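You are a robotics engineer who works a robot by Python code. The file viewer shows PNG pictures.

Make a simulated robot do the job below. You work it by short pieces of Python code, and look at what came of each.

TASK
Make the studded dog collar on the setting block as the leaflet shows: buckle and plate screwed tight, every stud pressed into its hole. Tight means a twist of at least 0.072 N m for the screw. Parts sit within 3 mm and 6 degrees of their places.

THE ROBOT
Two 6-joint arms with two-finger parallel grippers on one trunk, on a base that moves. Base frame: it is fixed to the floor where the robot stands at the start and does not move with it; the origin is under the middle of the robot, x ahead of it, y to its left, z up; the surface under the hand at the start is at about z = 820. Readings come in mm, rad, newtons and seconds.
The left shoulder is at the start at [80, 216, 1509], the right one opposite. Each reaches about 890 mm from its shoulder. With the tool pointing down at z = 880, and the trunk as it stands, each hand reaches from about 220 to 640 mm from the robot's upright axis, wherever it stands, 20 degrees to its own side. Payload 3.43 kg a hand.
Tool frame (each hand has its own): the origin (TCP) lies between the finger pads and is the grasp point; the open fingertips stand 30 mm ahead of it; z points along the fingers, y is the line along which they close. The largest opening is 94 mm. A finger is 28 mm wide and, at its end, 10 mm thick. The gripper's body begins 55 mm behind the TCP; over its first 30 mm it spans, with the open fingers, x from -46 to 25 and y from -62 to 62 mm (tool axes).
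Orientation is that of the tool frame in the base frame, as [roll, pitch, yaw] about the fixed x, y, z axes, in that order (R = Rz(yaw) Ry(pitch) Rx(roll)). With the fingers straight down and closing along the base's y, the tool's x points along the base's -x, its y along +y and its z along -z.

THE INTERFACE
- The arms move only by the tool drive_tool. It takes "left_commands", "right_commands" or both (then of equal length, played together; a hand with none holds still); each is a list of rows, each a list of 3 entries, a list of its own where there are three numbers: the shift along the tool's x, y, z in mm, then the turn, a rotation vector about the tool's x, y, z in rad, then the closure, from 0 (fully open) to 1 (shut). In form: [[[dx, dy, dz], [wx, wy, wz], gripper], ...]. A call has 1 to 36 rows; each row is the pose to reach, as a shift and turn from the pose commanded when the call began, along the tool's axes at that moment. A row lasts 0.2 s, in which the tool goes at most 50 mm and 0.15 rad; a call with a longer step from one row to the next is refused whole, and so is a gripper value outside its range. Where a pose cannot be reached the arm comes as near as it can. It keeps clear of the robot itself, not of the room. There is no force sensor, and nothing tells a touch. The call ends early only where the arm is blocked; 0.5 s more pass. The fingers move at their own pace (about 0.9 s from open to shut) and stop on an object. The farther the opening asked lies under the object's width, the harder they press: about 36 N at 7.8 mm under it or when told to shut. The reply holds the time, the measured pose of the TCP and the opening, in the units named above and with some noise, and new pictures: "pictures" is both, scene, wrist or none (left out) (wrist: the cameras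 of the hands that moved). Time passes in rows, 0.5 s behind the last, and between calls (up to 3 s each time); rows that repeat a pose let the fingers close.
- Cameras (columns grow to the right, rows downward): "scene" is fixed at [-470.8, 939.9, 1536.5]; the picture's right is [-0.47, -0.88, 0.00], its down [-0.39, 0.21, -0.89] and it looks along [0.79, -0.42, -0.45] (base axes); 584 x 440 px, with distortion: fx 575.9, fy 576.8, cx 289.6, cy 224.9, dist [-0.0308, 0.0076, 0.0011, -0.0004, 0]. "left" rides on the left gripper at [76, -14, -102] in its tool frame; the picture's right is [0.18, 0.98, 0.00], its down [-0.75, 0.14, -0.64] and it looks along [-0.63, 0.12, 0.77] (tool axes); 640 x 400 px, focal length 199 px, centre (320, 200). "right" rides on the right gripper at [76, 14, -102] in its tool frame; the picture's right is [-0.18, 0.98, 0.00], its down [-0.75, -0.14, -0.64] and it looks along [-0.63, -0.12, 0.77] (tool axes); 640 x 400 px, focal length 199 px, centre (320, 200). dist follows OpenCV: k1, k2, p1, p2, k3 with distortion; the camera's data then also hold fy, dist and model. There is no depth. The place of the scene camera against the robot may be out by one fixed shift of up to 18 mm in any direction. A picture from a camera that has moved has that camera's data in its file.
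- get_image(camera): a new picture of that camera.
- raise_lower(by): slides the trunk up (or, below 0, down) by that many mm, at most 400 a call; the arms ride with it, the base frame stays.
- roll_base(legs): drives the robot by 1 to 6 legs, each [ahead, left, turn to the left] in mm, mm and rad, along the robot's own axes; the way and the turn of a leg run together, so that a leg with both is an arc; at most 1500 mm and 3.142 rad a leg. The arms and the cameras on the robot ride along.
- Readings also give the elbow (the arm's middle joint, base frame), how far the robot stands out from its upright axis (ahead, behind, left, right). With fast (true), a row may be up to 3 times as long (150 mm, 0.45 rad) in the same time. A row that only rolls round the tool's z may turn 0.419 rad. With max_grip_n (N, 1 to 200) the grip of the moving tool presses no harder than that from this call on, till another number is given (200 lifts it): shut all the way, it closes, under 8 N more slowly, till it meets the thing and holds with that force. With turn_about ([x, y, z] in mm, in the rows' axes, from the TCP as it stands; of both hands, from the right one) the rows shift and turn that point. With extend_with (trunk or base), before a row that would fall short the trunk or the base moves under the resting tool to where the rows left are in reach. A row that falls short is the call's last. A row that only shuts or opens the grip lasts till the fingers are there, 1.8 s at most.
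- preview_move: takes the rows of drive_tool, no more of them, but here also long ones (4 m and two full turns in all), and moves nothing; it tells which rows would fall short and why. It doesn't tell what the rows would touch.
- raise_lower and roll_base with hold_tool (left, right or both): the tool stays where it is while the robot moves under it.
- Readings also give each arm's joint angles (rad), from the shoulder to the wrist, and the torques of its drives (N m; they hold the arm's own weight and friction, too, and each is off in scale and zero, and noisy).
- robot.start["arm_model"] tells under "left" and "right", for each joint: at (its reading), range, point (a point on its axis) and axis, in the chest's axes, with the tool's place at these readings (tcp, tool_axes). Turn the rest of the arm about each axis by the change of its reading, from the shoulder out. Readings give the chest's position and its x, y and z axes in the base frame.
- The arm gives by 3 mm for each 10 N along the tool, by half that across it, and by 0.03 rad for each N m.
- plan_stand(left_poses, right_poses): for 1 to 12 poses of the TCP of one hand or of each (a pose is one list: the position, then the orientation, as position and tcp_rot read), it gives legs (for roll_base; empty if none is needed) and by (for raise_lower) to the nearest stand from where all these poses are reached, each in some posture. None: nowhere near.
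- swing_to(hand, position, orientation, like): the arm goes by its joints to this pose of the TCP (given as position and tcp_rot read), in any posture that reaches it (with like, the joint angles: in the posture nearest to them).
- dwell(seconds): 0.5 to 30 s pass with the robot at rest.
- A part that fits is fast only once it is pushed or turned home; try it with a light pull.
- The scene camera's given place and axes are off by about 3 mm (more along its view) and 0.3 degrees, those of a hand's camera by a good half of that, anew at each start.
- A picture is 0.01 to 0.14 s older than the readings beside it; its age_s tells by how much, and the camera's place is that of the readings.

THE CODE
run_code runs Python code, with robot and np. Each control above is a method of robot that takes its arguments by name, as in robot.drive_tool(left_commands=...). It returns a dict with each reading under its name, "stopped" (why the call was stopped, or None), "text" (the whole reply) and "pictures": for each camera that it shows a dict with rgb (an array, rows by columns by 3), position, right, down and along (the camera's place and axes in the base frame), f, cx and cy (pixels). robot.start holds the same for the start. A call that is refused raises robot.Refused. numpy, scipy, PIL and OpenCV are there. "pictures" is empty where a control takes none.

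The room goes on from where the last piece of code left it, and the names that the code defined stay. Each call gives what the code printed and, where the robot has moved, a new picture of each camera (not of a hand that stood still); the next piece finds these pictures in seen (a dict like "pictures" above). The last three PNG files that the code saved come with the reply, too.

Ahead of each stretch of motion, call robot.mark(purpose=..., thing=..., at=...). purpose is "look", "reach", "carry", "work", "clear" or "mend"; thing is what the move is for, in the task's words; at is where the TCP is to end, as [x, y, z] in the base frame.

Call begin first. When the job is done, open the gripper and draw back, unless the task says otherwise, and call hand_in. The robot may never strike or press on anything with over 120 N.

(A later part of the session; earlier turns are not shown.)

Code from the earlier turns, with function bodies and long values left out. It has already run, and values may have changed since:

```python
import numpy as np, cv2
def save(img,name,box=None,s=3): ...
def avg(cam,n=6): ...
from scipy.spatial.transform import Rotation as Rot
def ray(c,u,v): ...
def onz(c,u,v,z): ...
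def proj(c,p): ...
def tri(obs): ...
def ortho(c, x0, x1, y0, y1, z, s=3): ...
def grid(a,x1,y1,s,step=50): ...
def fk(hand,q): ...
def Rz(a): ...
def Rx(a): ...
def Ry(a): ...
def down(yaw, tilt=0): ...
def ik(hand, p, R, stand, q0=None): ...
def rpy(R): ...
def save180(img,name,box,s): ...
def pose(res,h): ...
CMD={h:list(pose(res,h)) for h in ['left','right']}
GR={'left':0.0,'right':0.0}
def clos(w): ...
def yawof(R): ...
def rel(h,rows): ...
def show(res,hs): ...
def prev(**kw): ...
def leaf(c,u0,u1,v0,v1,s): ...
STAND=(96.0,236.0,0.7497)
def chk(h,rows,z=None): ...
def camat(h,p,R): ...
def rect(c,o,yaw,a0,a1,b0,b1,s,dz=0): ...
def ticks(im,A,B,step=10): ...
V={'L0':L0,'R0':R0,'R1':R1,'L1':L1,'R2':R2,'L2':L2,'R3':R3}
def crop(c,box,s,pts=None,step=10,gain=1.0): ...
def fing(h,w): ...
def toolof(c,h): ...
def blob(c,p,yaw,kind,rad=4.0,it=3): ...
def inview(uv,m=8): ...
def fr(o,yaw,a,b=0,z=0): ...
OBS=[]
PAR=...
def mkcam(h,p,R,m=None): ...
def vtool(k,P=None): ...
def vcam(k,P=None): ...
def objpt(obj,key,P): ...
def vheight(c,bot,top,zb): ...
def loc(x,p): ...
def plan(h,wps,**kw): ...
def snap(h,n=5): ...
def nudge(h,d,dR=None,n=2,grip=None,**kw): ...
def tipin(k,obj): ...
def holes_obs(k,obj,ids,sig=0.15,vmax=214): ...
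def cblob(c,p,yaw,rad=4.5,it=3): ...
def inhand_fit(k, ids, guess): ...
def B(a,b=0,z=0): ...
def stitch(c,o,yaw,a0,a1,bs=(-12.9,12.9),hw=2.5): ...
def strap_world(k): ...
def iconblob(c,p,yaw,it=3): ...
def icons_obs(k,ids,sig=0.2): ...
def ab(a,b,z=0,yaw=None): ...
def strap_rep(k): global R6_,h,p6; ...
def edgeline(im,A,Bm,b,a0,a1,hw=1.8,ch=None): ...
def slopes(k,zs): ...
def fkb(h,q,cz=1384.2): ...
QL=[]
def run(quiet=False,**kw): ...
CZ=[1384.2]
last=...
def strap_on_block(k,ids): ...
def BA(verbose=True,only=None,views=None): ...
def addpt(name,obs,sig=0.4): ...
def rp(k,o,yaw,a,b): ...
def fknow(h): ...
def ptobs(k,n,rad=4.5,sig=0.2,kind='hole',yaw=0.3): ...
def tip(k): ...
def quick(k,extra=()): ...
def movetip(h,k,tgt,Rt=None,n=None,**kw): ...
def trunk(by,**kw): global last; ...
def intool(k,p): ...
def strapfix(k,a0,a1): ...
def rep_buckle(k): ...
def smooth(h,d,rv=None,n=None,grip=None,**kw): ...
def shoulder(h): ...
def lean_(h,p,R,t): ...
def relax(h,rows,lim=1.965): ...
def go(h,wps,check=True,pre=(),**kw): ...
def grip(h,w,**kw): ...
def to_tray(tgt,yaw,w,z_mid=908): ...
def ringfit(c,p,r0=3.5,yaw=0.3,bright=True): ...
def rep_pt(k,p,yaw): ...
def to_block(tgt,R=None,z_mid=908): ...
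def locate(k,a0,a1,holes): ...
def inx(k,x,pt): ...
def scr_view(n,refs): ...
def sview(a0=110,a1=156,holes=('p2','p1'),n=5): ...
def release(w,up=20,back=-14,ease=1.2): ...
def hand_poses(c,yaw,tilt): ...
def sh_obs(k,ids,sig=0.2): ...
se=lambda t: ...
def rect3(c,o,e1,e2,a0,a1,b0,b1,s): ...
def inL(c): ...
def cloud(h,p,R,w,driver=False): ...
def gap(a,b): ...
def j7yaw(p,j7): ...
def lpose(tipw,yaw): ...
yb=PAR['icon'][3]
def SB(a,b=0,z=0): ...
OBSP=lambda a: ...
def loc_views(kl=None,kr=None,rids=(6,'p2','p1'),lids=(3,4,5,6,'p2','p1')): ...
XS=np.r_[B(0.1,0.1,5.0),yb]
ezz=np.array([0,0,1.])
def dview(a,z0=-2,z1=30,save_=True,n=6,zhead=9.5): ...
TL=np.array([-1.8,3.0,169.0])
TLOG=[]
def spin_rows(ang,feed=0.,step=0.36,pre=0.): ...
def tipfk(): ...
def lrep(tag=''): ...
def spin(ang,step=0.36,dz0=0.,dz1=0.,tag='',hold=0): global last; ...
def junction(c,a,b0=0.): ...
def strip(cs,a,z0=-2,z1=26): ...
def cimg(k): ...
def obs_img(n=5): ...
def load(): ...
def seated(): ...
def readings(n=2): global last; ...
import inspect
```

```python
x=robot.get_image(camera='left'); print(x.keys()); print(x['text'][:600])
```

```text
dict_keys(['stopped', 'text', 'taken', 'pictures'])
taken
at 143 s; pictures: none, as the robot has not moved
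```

```python
spin(0.39,step=0.4,dz0=1.0,tag='b1 tighten')
print(load()); o=readings(2)
kl,kr,out=dview(200.0)
```

```text
b1 tighten J7 -0.141 lag 11.5 mrad tq7 -0.16 tq2 10.2 tip [202.54   0.18   1.52] cmd [201.57  -1.39  -3.9 ] t 144.0
(0.16, np.float64(11.478912496085346))
[(-0.18, -0.141), (-0.13, -0.141)]
L15 tool by camera [ 533.09  690.72 1021.66] off cmd [ 1.49 -2.07  5.95] rot off [0.91 0.08 0.29]
R60 tool by camera [531.9 620.  942. ] off cmd [-0.94  1.98  3.38] rot off [ 0.54 -0.01 -0.15]
model tip [ 2.02 -0.32  2.01] left cam at [-35.37 -75.08 276.21]
at 145 s; pictures: scene, left, a.png
```

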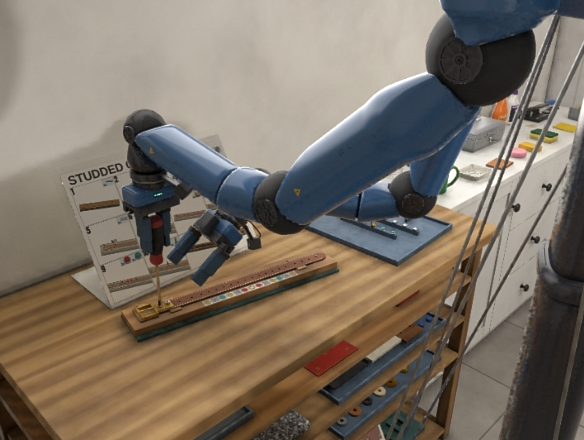

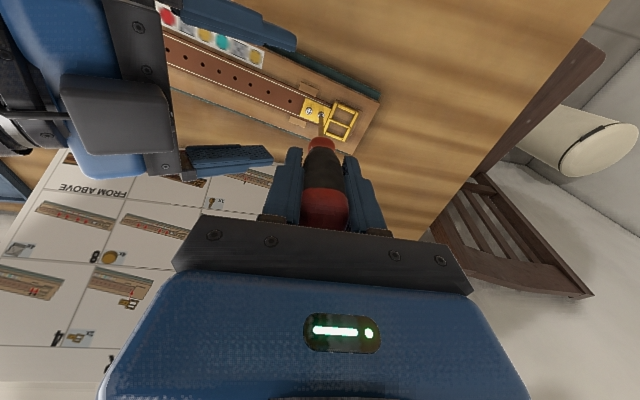

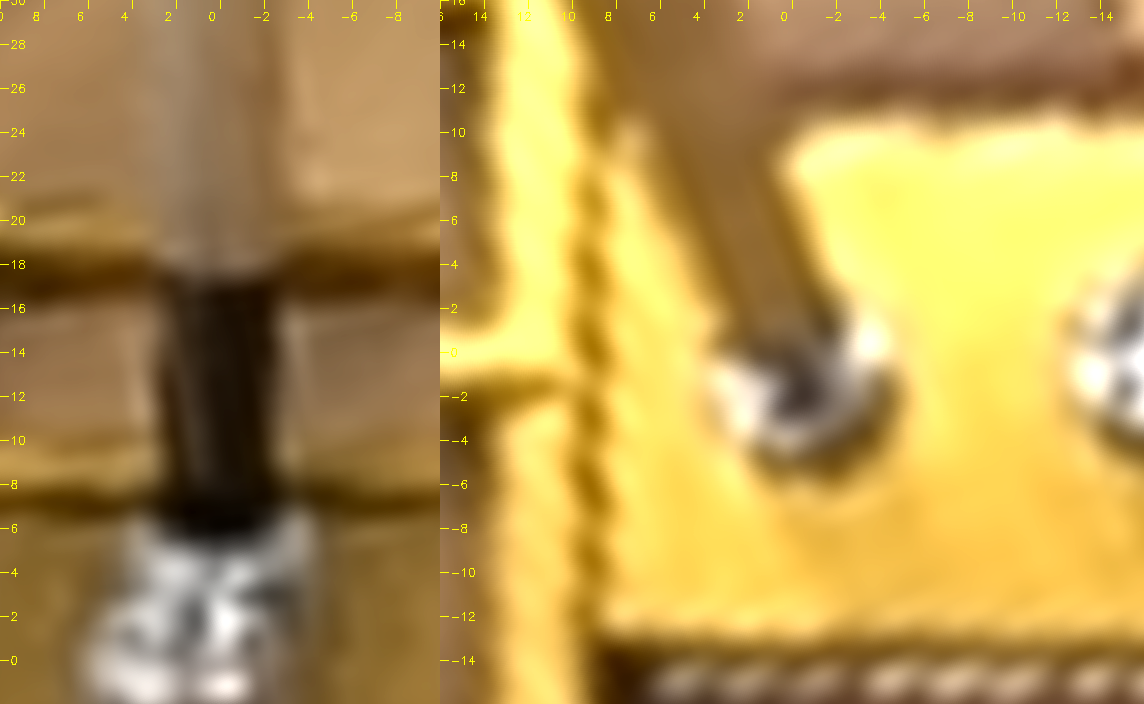

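```python
for t in TLOG[:4]: print(t)
print(CMD['right'][0], OBSP(200)[0], OBSP(183)[0])
print([ (x[0], loc(XS,x[3]+down(0)@TL*[0,0,1]).round(1), loc(XS,x[4]+down(0)@TL*[0,0,1]).round(1)) for x in QL if len(x)>4 and x[0]=='left'][-5:])
```

```text
('before', 2.845, 0.05, array([201.65,   0.14,   5.56]), array([201.57,  -1.39,   3.2 ]))
('half', -0.284, 0.04, array([201.39,  -0.09,   4.2 ]), array([201.57,  -1.39,   0.6 ]))
('stroke1', -2.915, -0.06, array([201.54,  -0.59,   3.97]), array([201.57,  -1.39,   0.2 ]))
('back', 2.845, -0.01, array([202.37,  -0.23,   4.4 ]), array([201.57,  -1.39,   0.2 ]))
[532.84 618.02 938.61] [531.3  634.95 938.61] [532.84 618.02 938.61]
[('left', array([ 58.3, -63.5,   4.4]), array([ 58.8, -62.9,   4.6])), ('left', array([ 58.3, -63.5,   4.4]), array([ 57.9, -62.9,   5.3])), ('left', array([203.7,   0.9,  16. ]), array([201.5,   1.3,  17.3])), ('left', array([205.4,   0.1,  10.2]), array([204.9,   0.3,  11.8])), ('left', array([204.7,   0.2,   3.2]), array([203.9,   1.1,   5.6]))]
at 145 s; pictures: none, as the robot has not moved
```

```python
p0,R0_=CMD['left']; tip0=p0+R0_@TL
cr=cloud('right',*CMD['right'],94)
print('gap',min(gap(cloud('left',tip0+ab(-17,0,3)-R0_@Rz(x)@TL,R0_@Rz(x),30,True),cr) for x in np.arange(0,6.28,0.2)))
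def hop(da,zc,ang,db=0.,up=None):
    """lift the bit out, shift it along the strap and wind the wrist back, in one call; zc: commanded tip height at the end"""
    global last
    p0,R0_=CMD['left']; tip0=p0+R0_@TL; z0=loc(XS,tip0)[2]; g=GR['left']; up=zc if up is None else up
    T=lambda a,b,z:[float(x) for x in R0_.T@ab(a,b,z)]
    rows=[[T(0,0,(up-z0)*0.4),[0,0,0],g],[T(0,0,(up-z0)*0.9),[0,0,0],g]]
    ns=max(2,int(np.ceil(abs(da)/9))); s=np.sign(ang)*0.13
    for i in range(ns):
        f=(1-np.cos(np.pi*(i+1)/ns))/2; rows.append([T(da*f,db*f,(up-z0)+(zc-up)*f),[0,0,float(s*(i+1))],g])
    rest=ang-s*ns; n=int(np.ceil(abs(rest)/0.415+0.5)); w=np.ones(n); w[-1]=0.5; ss=np.cumsum(w)/w.sum()
    rows+=[[T(da,db,zc-z0),[0,0,float(s*ns+rest*x)],g] for x in ss]
    last=robot.drive_tool(left_commands=rows,turn_about=[float(x) for x in TL])
    R=R0_@Rz(ang); CMD['left']=[tip0+ab(da,db,zc-z0)-R@TL,R]
    q=np.array(last['left_joint angles']); qc=ik('left',*CMD['left'],STAND+(CZ[0],),q)[0]; QL.append(('left',q,qc))
    if last['stopped']: print('STOPPED',last['text'])
    lrep('hop')
robot.mark(purpose='reach',thing='second buckle screw',at=[float(x) for x in p0+ab(-17,0,14.5)])
hop(-17,10.6,-2.97)
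kl,kr,out=dview(183.0)
```

```text
gap 24.00391348953313
hop J7 2.841 lag 4.3 mrad tq7 0.10 tq2 13.3 tip [190.57   1.71  12.77] cmd [184.57  -1.39  10.6 ] t 148.0
L16 tool by camera [ 537.34  684.07 1031.42] off cmd [1.87 1.64 1.21] rot off [ 1.7  -0.51  0.18]
R61 tool by camera [533.15 621.2  941.81] off cmd [0.31 3.18 3.2 ] rot off [ 0.46 -0.01 -0.12]
model tip [10.2   7.84 11.4 ] left cam at [ 21.74  83.82 287.57]
at 148 s; pictures: scene, left, a.png
```

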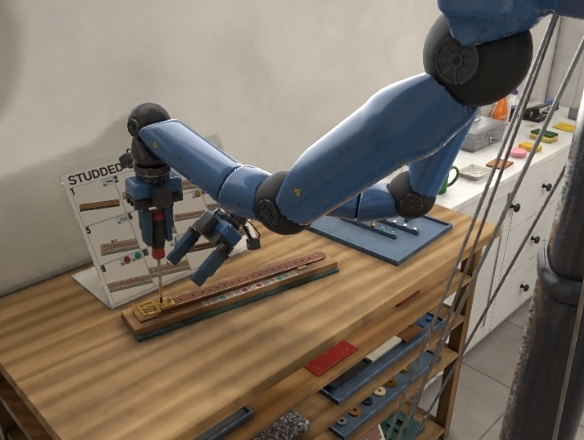

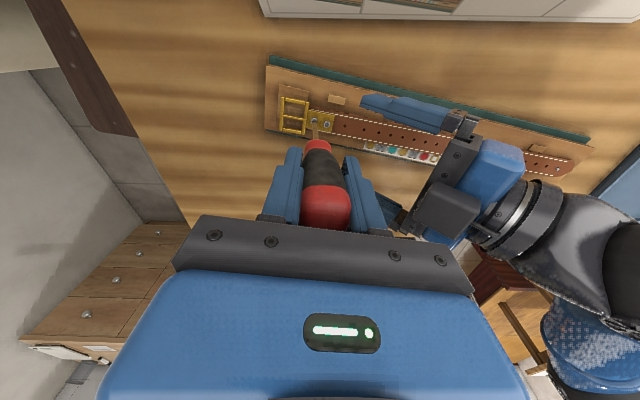

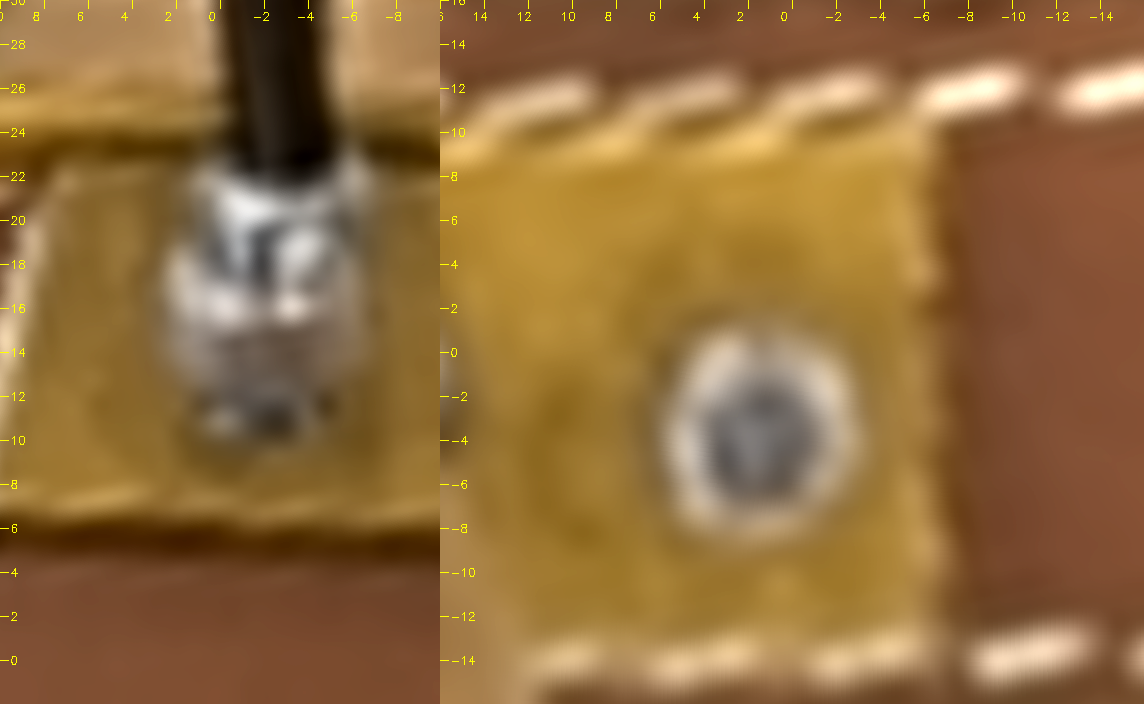

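```python
save(V[kr]['rgb'],'a.png',s=2)
save(V['R60']['rgb'],'b.png',s=2)
sc=avg('scene',6)
save(sc['rgb'][250:350,110:260],'c.png',s=7)
print(last['text'])
```

```text
time: 148.0
left_position: [537.7, 683.4, 1030.8]
left_tcp_rot: [-3.114, -0.01, 0.116]
left_opening: 30.0
left_joint angles: [-0.34, 0.7, 0.0, 1.192, -0.026, -1.871, 2.841]
left_joint torques: [-3.75, 13.28, 0.44, 5.08, 1.54, -0.96, 0.1]
left_elbow: [247.7, 555.3, 1169.8]
right_position: [533.4, 620.4, 940.7]
right_tcp_rot: [-3.14, 0.916, -1.412]
right_opening: 93.5
right_joint angles: [-0.155, 0.164, 0.0, 1.501, 0.726, -1.07, -0.986]
right_joint torques: [-0.74, 17.67, 1.63, 8.12, 0.71, 0.97, -0.06]
right_elbow: [361.9, 207.6, 1071.0]
left joints allow a turn about the tool's z of: [5.76, -0.175]
trunk travel left (down, up): [-756.0, 84.0]
robot x, y, heading: [96.9, 237.1, 0.753]
stands out: [723.0, 400.0, 365.0, 336.0]
chest position: [96.3, 237.7, 1424.2]
chest axes: [[0.732, 0.6813, -0.0013], [-0.6813, 0.732, -0.0004], [0.0006, 0.0012, 1.0]]
at 148 s; pictures: a.png, b.png, c.png
```

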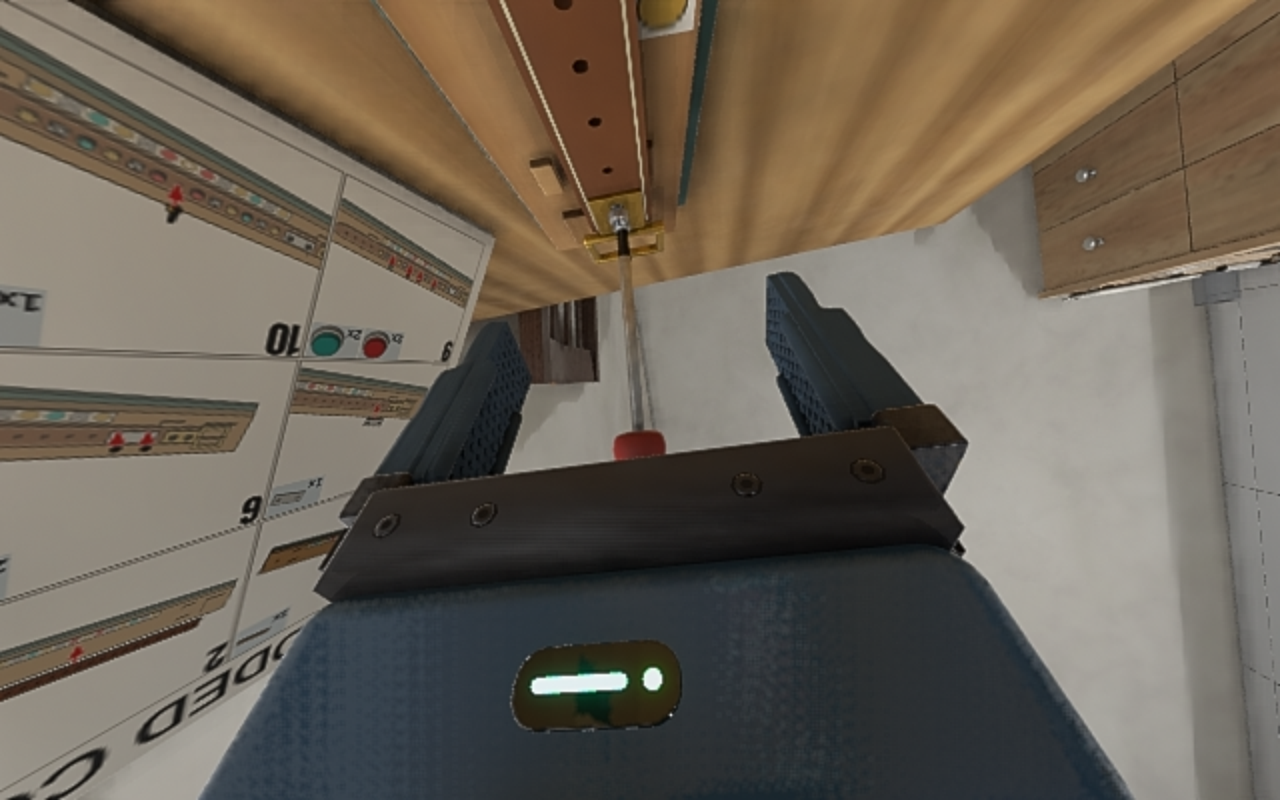

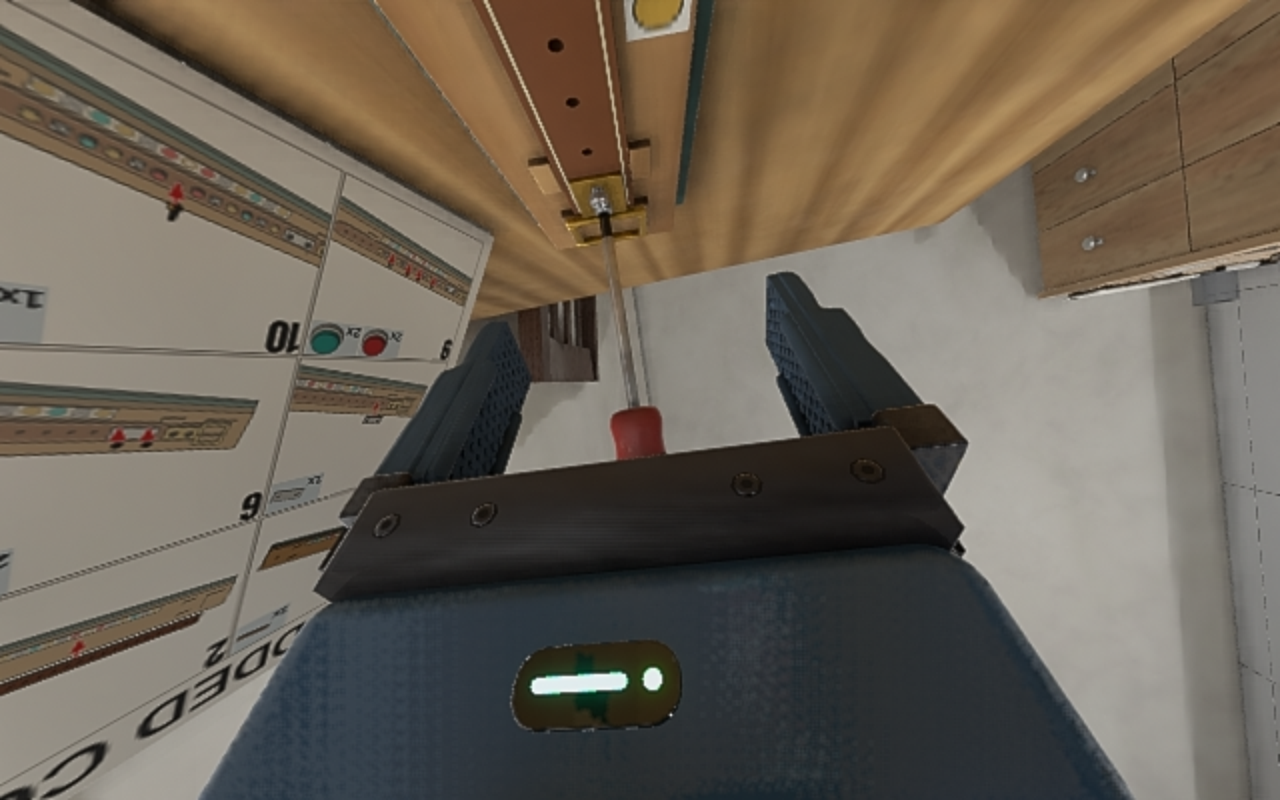

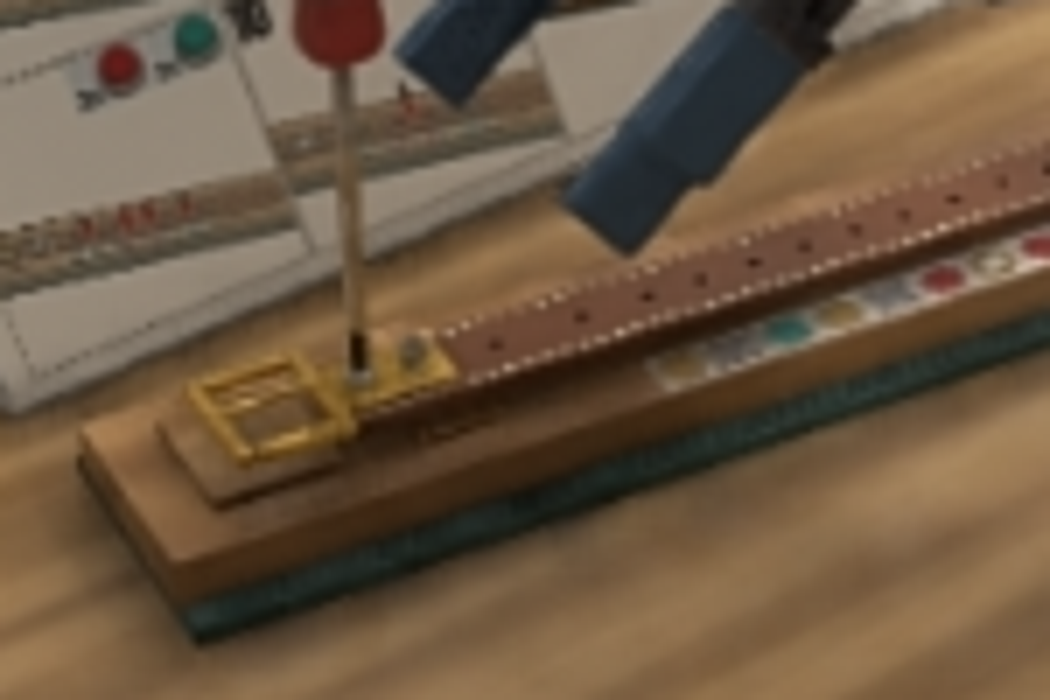

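```python
save(sc['rgb'][235:345,110:350],'a.png',s=5)
save(V[kl]['rgb'][40:200,250:620],'b.png',s=3.5)
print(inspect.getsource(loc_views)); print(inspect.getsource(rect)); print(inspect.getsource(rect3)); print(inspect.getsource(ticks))
print(PAR.keys()); print(PAR['icon'],XS)
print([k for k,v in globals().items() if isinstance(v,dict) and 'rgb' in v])
```

```text
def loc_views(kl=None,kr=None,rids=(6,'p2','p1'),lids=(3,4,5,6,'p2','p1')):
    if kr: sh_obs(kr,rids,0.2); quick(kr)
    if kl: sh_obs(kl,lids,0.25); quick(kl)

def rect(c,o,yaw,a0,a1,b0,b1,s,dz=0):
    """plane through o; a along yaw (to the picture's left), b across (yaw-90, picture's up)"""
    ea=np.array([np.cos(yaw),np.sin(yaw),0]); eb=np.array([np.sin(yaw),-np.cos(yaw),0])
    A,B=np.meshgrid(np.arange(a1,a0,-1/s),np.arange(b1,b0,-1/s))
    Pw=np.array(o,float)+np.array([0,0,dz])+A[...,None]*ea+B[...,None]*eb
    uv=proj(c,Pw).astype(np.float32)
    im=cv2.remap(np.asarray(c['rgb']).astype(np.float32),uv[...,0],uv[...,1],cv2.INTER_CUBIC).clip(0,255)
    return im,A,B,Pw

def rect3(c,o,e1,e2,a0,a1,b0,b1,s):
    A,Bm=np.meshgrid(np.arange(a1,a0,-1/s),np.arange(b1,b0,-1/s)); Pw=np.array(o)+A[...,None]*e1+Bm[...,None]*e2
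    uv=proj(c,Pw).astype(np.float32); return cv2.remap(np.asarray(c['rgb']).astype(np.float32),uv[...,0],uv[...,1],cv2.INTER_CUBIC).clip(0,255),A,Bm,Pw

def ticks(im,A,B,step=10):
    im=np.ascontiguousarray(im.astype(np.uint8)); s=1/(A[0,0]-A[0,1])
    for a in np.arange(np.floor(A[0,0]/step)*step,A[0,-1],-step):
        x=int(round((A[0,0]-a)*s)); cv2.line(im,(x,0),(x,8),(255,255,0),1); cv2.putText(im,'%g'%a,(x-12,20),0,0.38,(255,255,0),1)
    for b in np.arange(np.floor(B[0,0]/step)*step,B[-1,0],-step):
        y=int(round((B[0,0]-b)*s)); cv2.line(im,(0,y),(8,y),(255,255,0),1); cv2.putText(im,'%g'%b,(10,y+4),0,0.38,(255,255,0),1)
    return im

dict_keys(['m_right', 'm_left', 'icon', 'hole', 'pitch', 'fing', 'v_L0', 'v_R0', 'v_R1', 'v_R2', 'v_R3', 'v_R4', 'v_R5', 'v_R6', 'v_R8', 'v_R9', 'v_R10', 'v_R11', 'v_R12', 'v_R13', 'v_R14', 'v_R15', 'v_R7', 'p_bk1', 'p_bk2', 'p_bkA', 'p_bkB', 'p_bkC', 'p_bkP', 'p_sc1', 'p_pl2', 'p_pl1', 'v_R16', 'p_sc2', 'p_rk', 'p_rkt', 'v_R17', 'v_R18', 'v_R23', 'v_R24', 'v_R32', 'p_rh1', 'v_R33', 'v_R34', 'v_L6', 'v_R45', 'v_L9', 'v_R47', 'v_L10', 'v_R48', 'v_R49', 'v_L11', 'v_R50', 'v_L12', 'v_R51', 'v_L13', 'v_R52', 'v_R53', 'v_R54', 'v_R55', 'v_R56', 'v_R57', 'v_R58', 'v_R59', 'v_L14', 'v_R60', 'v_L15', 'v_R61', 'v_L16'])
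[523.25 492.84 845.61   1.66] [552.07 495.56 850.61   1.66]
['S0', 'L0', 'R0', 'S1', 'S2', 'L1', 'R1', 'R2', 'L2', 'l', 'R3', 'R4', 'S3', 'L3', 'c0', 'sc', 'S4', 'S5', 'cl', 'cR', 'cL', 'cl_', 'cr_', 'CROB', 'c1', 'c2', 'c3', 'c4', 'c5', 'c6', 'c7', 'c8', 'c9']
at 148 s; pictures: a.png, b.png
```

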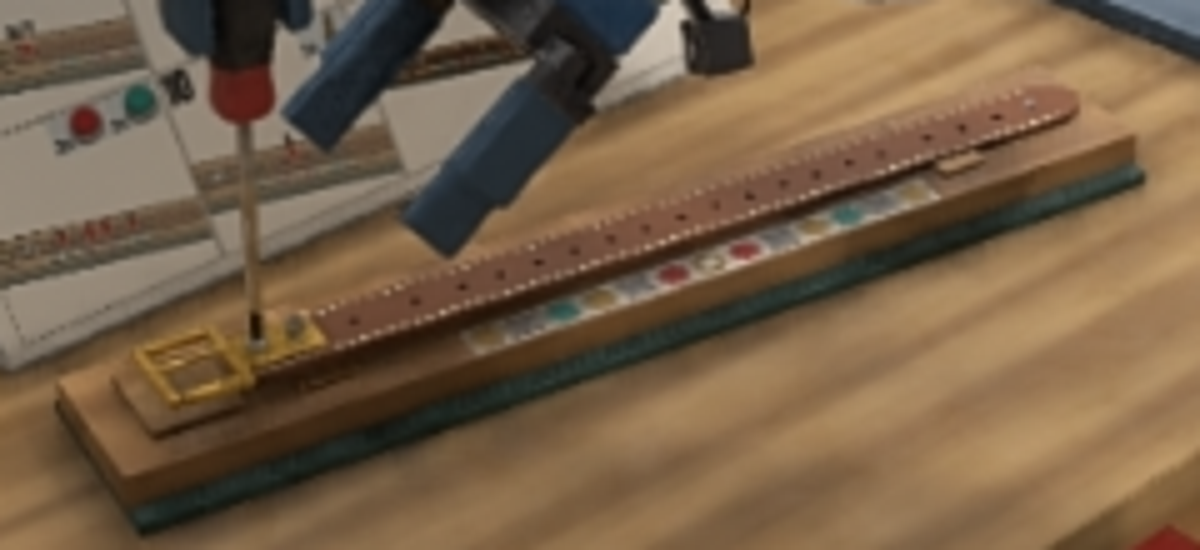

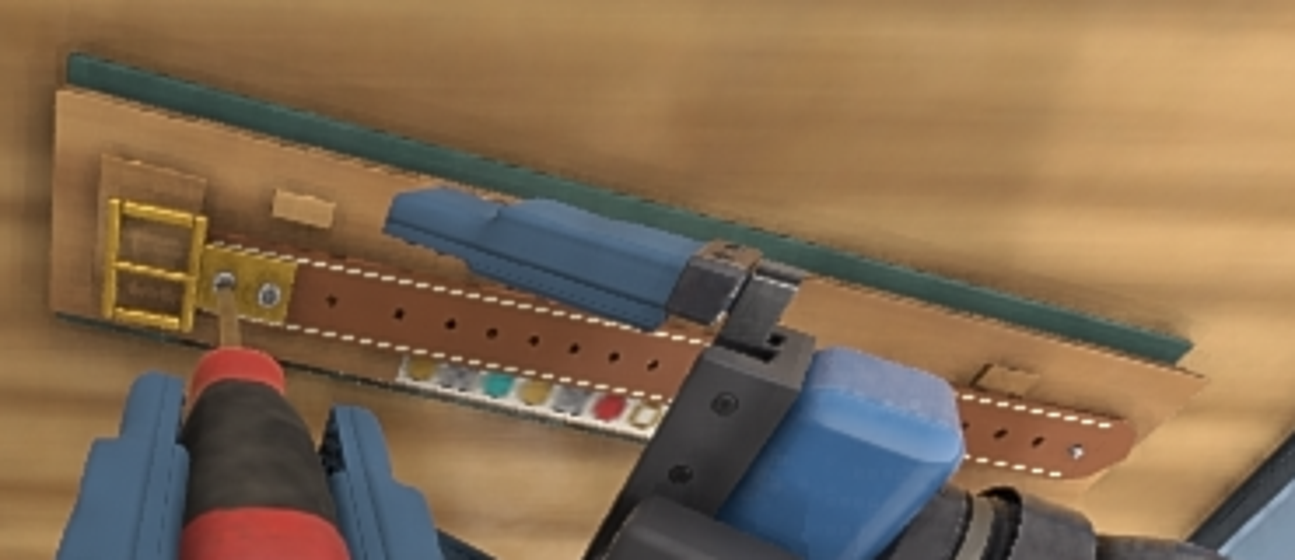

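```python
OBS[:]=[o for o in OBS if o[0] not in ('L16','R61')]
PAR['v_L16']=np.zeros(6)
pR,RR=vtool('R60'); p_,R_=V['R61']['tool']; PAR['v_R61']=np.r_[pR-p_,Rot.from_matrix(RR@R_.T).as_rotvec()]
c16=vcam('L16')
im=ticks(*rect(c16,B(0,0,0),yb,-230,270,-50,50,2.8)[:3],20)
c15=vcam('L15'); im2=ticks(*rect(c15,B(0,0,0),yb,-230,270,-50,50,2.8)[:3],20)
save(np.vstack([im,im2]),'a.png',s=1)
a=V['R60']['rgb'][0:140,240:380].astype(float); b=V['R61']['rgb'][0:140,240:380].astype(float)
save(np.hstack([a,b])*1.3,'b.png',s=5)
a=V['L15']['rgb'][90:170,280:370].astype(float); b=V['L16']['rgb'][90:170,280:370].astype(float)
save(np.hstack([a,b])*1.0,'c.png',s=8)
```

```text
at 148 s; pictures: a.png, b.png, c.png
```

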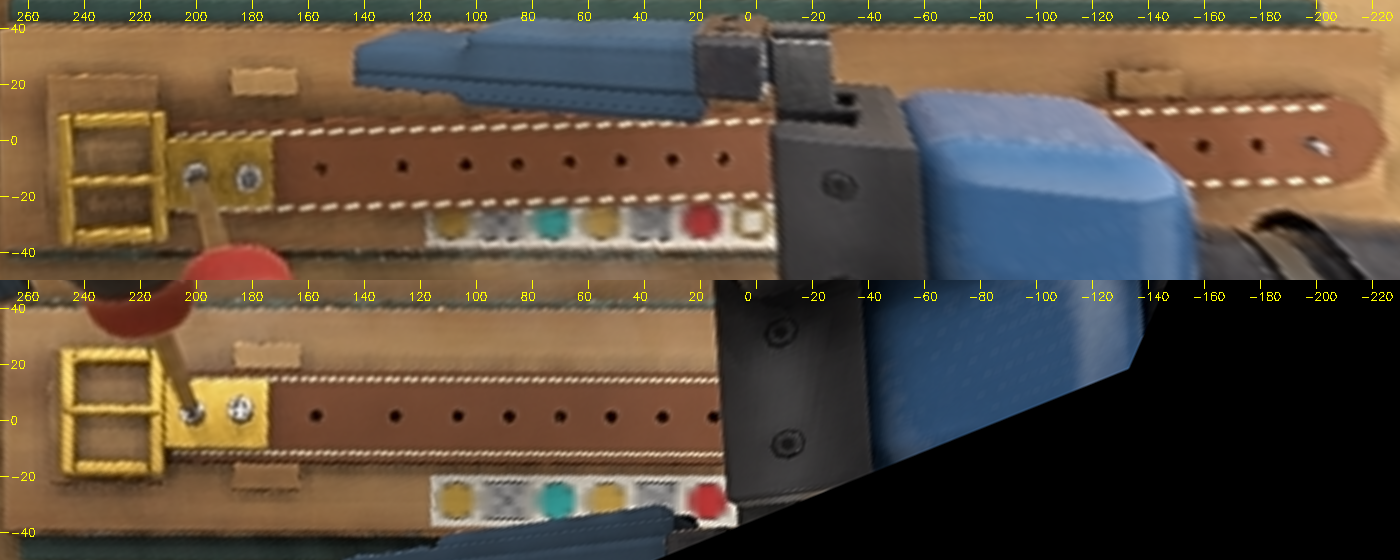

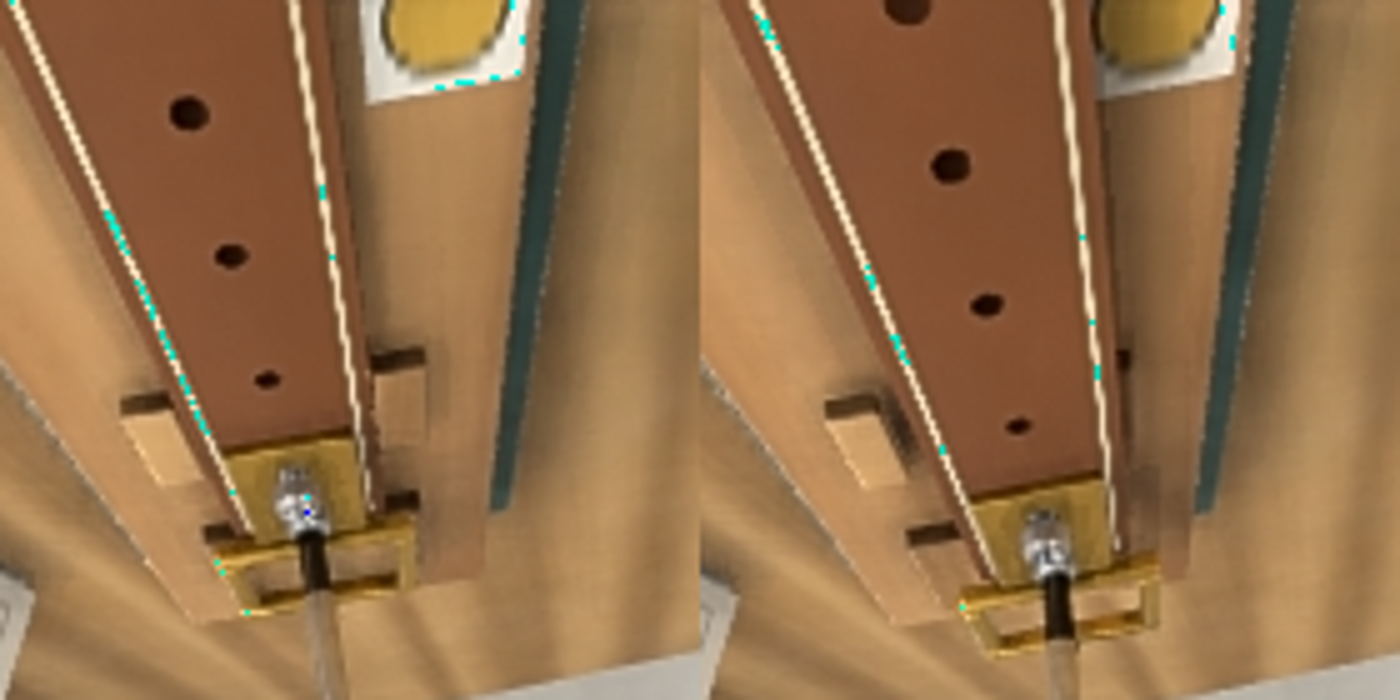

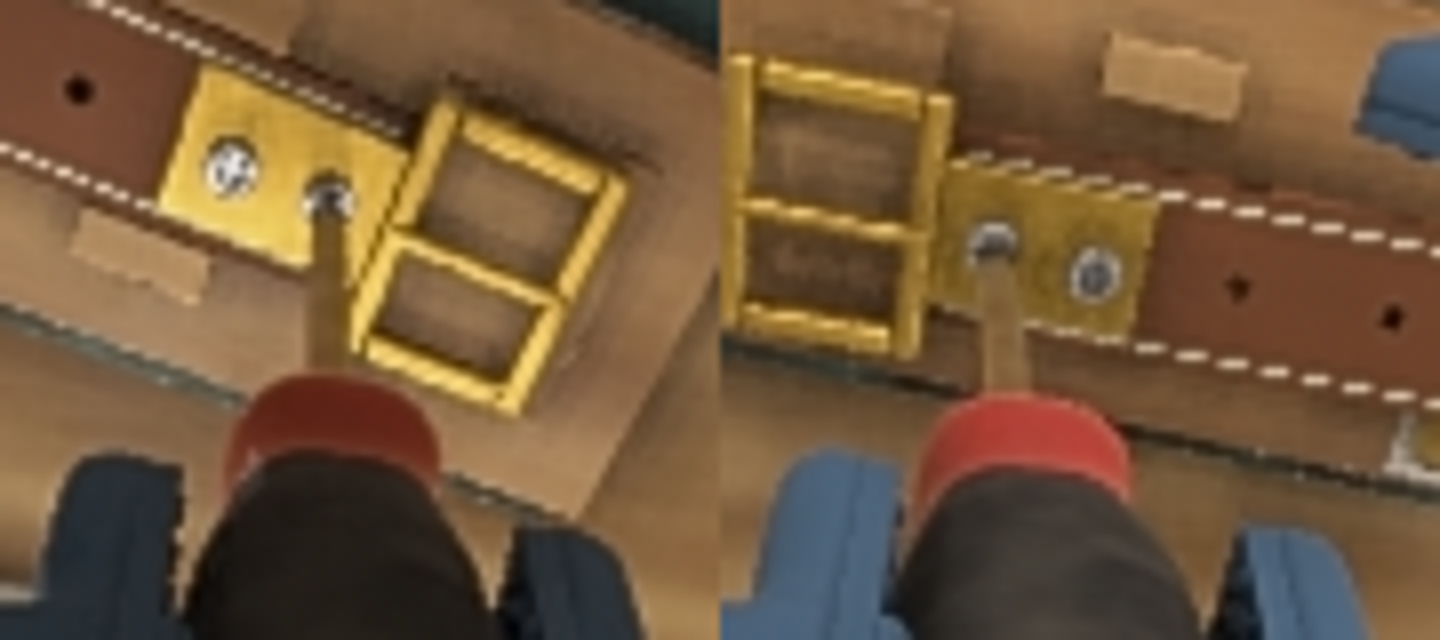

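```python
def cen_dark(img,uv,rad=5):
    g=np.asarray(img).astype(float).sum(2); u,v=int(round(uv[0])),int(round(uv[1])); s=g[v-rad:v+rad+1,u-rad:u+rad+1]
    w=np.clip(np.percentile(s,75)*0.85-s,0,None); Y,X=np.mgrid[v-rad:v+rad+1,u-rad:u+rad+1]; return np.array([(w*X).sum(),(w*Y).sum()])/w.sum()
def on_a(c,uv,a):
    o,d=ray(c,*uv); o_=loc(XS,o); d_=loc(XS,o+d)-o_; t=(a-o_[0])/d_[0]; return o_+t*d_
c60,c61=vcam('R60'),vcam('R61')
from scipy.ndimage import shift as nshift
g0=V['R60']['rgb'].astype(np.float32).mean(2); g1=V['R61']['rgb'].astype(np.float32).mean(2)
for name,(y0,y1,x0,x1) in dict(icon=(0,30,322,365),leaf=(60,180,20,200),edge=(40,120,335,380),room=(60,160,500,630)).items():
    W=np.eye(2,3,dtype=np.float32); cc,W=cv2.findTransformECC(g0[y0:y1,x0:x1],g1[y0:y1,x0:x1],W,cv2.MOTION_TRANSLATION); print(name,W[:,2],cc)
for a,u0,u1 in [(107.4,(240+188/5,113/5),(240+251/5,166/5)),(129.4,(240+231/5,256/5),(240+287/5,305/5)),(157.4,(240+267/5,379/5),(240+318/5,426/5))]:
    x0=cen_dark(c60['rgb'],u0); x1=cen_dark(c61['rgb'],u1); print(a,on_a(c60,x0,a),on_a(c61,x1,a))
print('bit/head junction',on_a(c60,(240+313/5-.5,535/5-.5),200),on_a(c61,(240+354/5-.5,574/5-.5),200))
print('bit top',on_a(c60,(240+318/5-.5,589/5-.5),200),on_a(c61,(240+361/5-.5,639/5-.5),200))
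# tip in left tool frame
for k,uv in (('L15',(280+328/8-.5,90+200/8-.5)),('L16',(280+(993-720)/8-.5,90+245/8-.5))):
    c=mkcam('left',np.zeros(3),np.eye(3),PAR['m_left']); o,d=ray(c,*uv); print(k,o+d*(165.5-o[2])/d[2])
print(TL, tipfk(), loc(XS,fknow('left')[0]), loc(XS,CMD['left'][0]))
```

```text
icon [ 2.74 -0.43] 0.8529802565952467
leaf [0.21 0.99] 0.994536341217335
edge [ 1.35 -0.89] 0.9325208513562877
room [0.55 0.07] 0.9960283416571952
107.4 [107.4   -0.04   0.04] [107.4   -5.92   6.68]
129.4 [129.4    0.02  -0.05] [129.4   -6.35   7.39]
157.4 [157.4    0.15  -0.17] [157.4   -6.84   8.29]
bit/head junction [200.    -0.53   6.32] [200.    -7.59  15.3 ]
bit top [200.     0.06  17.08] [200.    -7.1   28.31]
L15 [ -1.28   0.84 165.5 ]
L16 [-10.01  -6.85 165.5 ]
[ -1.8   3.  169. ] [190.57   1.71  12.77] [188.48   1.36 181.79] [187.61   0.34 179.6 ]
at 148 s; pictures: none, as the robot has not moved
```

```python
robot.mark(purpose='mend',thing='strap',at=[float(x) for x in CMD['left'][0]+ab(0,6.8,-2)])
smooth('left',ab(0,6.6,-2),n=3)
def strap_state(guess):
    kr=snap('right',5); 
    pR,RR=vtool('R60'); p_,R_=V[kr]['tool']; p60,R60_=V['R60']['tool']
    PAR['v_'+kr]=PAR['v_R60'].copy()
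    c=vcam(kr); out=[]
    for a in (107.4,129.4,157.4):
        f=(a+200)/400; uv=proj(c,fr(XS[:3],yb,a,guess[0]*f,guess[1]*f))
        for it in range(2): uv=cen_dark(c['rgb'],uv,6)
        out.append(on_a(c,uv,a))
    print(np.array(out)); save((c['rgb'][0:140,240:380]*1.3).clip(0,255),'a.png',s=5); return kr
kr=strap_state((0,8))
```

```text
left fk [ 542.2   683.18 1029.7 ] -cmd [0.15 0.16 1.49] read-fk [ 0.    1.02 -2.3 ] rot [1.81 0.14 0.18] dq [-10.4  -5.7   0.   14.9 -31.2   1.    4.7] open 30.0 tq [-4.86, 13.17, 0.5, 6.11, 2.01, -0.46, 0.08] cz 1424.2 t 148.8
R62 tool by camera [532.83 621.1  941.92] off cmd [-0.01  3.08  3.31] rot off [ 0.47 -0.03 -0.11]
[[107.4   -2.17   5.03]
 [129.4   -2.44   5.48]
 [157.4   -2.79   5.94]]
at 149 s; pictures: scene, left, a.png
```

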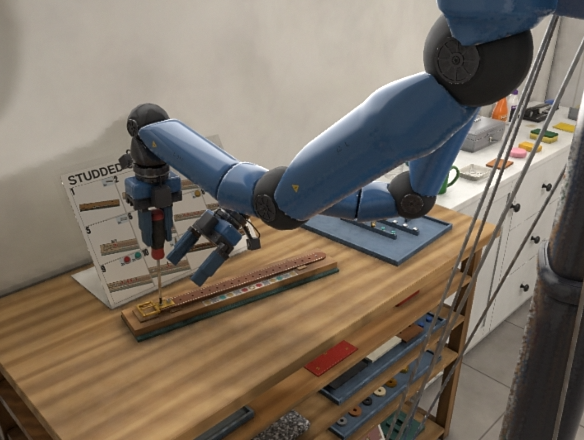

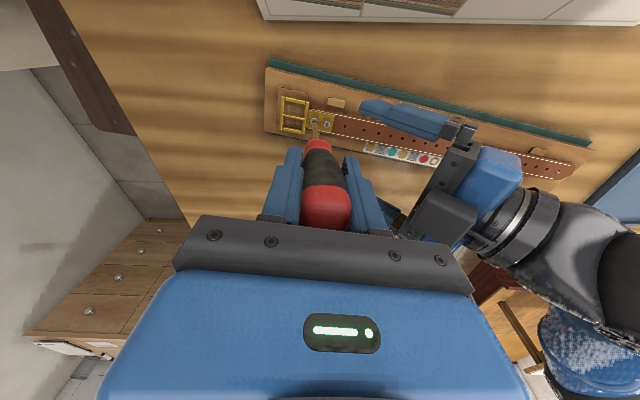

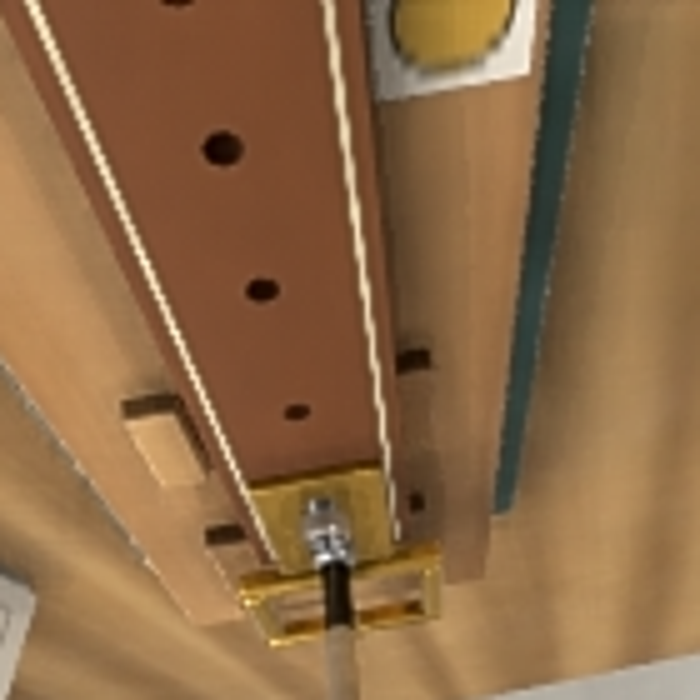

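```python
p0,R0_=CMD['left']; g=GR['left']
run(left=[(p0+ab(0,1.6,0),R0_,g),(p0+ab(0,2.9,0),R0_,g),(p0+ab(0,2.9,-1),R0_,g),(p0+ab(0,2.9,-3),R0_,g)])
kr=strap_state((0,4))
```

```text
left fk [ 545.51  682.22 1027.06] -cmd [ 0.57 -1.06  1.85] read-fk [ 0.29  0.38 -2.46] rot [ 0.14 -0.02 -0.06] dq [-2.8  0.5  0.   5.  -2.2 -4.2  1.1] open 30.0 tq [-1.44, 13.75, 0.36, 5.96, -0.16, 0.03, 0.0] cz 1423.7 t 150.1
R63 tool by camera [532.32 619.79 942.3 ] off cmd [-0.52  1.77  3.68] rot off [ 0.59 -0.02 -0.06]
[[107.4   -1.17   1.84]
 [129.4   -1.29   1.97]
 [157.4   -1.47   2.16]]
at 150 s; pictures: scene, left, a.png
```

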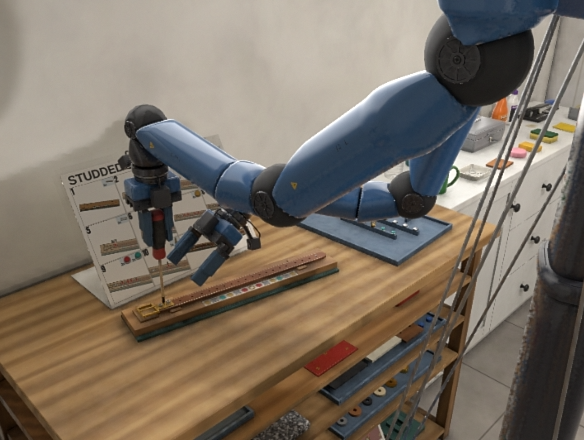

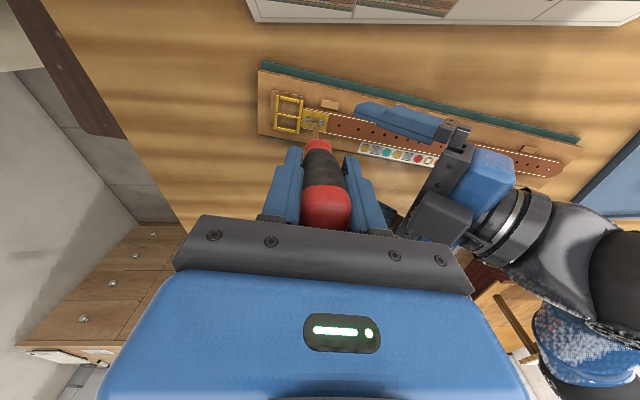

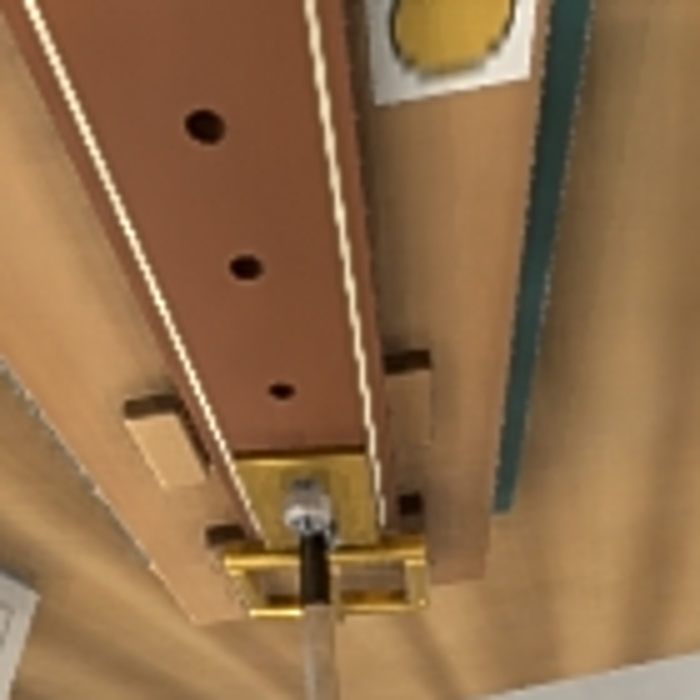

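```python
kl=snap('left',6); icons_obs(kl,[1,2,3,4,5,6],0.25); quick(kl); print(PAR['v_'+kl])
c=vcam(kl)
im=ticks(*rect(c,B(0,0,8),yb,140,260,-40,40,10)[:3],10)
save(im,'a.png',s=1)
sc=avg('scene',8); save(sc['rgb'][275:335,120:200]*1.3,'b.png',s=12)
save((V[kl]['rgb'][90:170,280:370]),'c.png',s=9)
print(tipfk(),loc(XS,fknow('left')[0]))
```

```text
L17 tool by camera [ 546.79  682.84 1025.92] off cmd [ 1.86 -0.44  0.71] rot off [-0.01  0.02 -0.09]
[-0.32 -0.92  0.76 -0.    0.    0.  ]
[183.87   8.67   7.44] [186.5   10.31 176.45]
at 150 s; pictures: a.png, b.png, c.png
```

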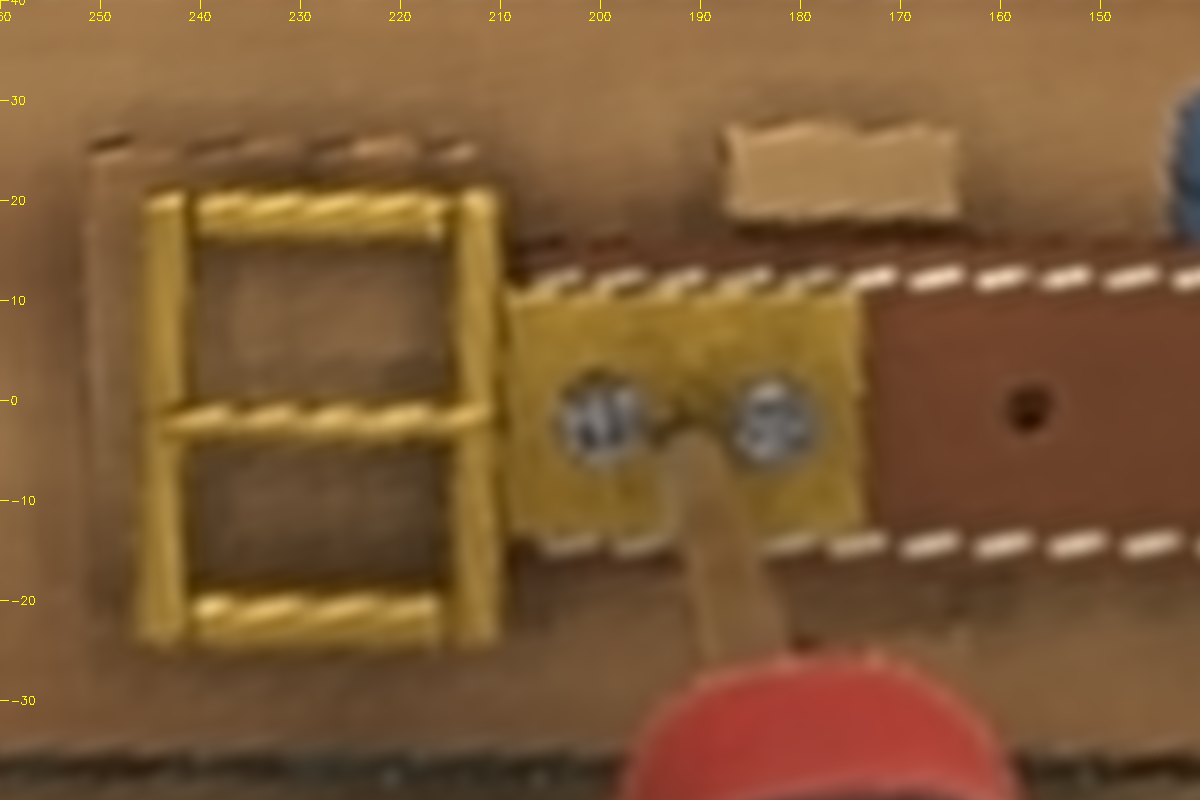

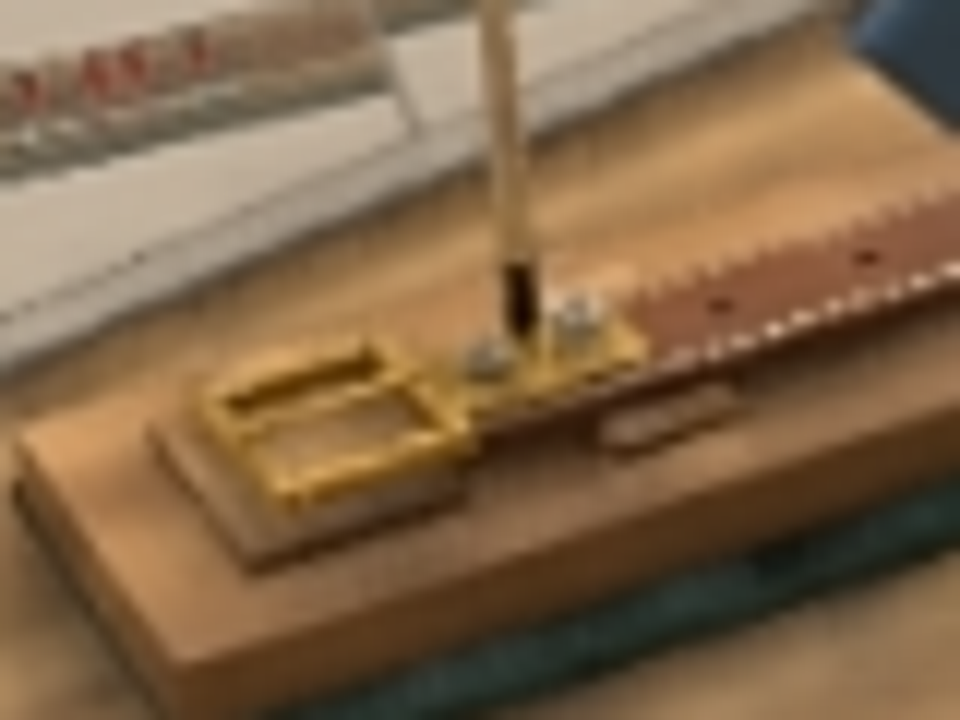

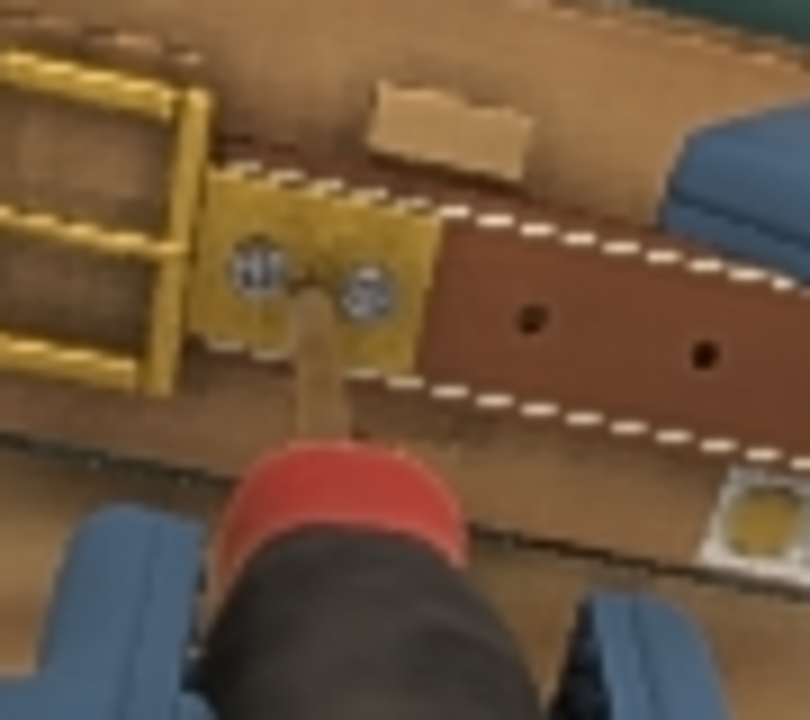

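```python
cr=vcam(kr); cl=vcam(kl)
im1=ticks(*rect3(cr,fr(XS[:3],yb,191.5),ab(0,1),ezz,-12,12,-4,36,20)[:3],2)
im2=ticks(*rect(cl,fr(XS[:3],yb,191,0,8),yb,-16,16,-20,20,20)[:3],2)
save((np.hstack([im1,im2])*1.4).clip(0,255),'a.png',s=1)
print(loc(XS,cl['position']),loc(XS,cr['position']), loc(XS,vtool(kl)[0]))
print(on_a(cr,(240+315/5-.5,603/5-.5),191.5))
```

```text
[202.4   89.05 281.76] [ -3.71 -13.82  95.  ] [186.12  11.25 176.07]
[191.5    0.74  23.17]
at 150 s; pictures: a.png
```

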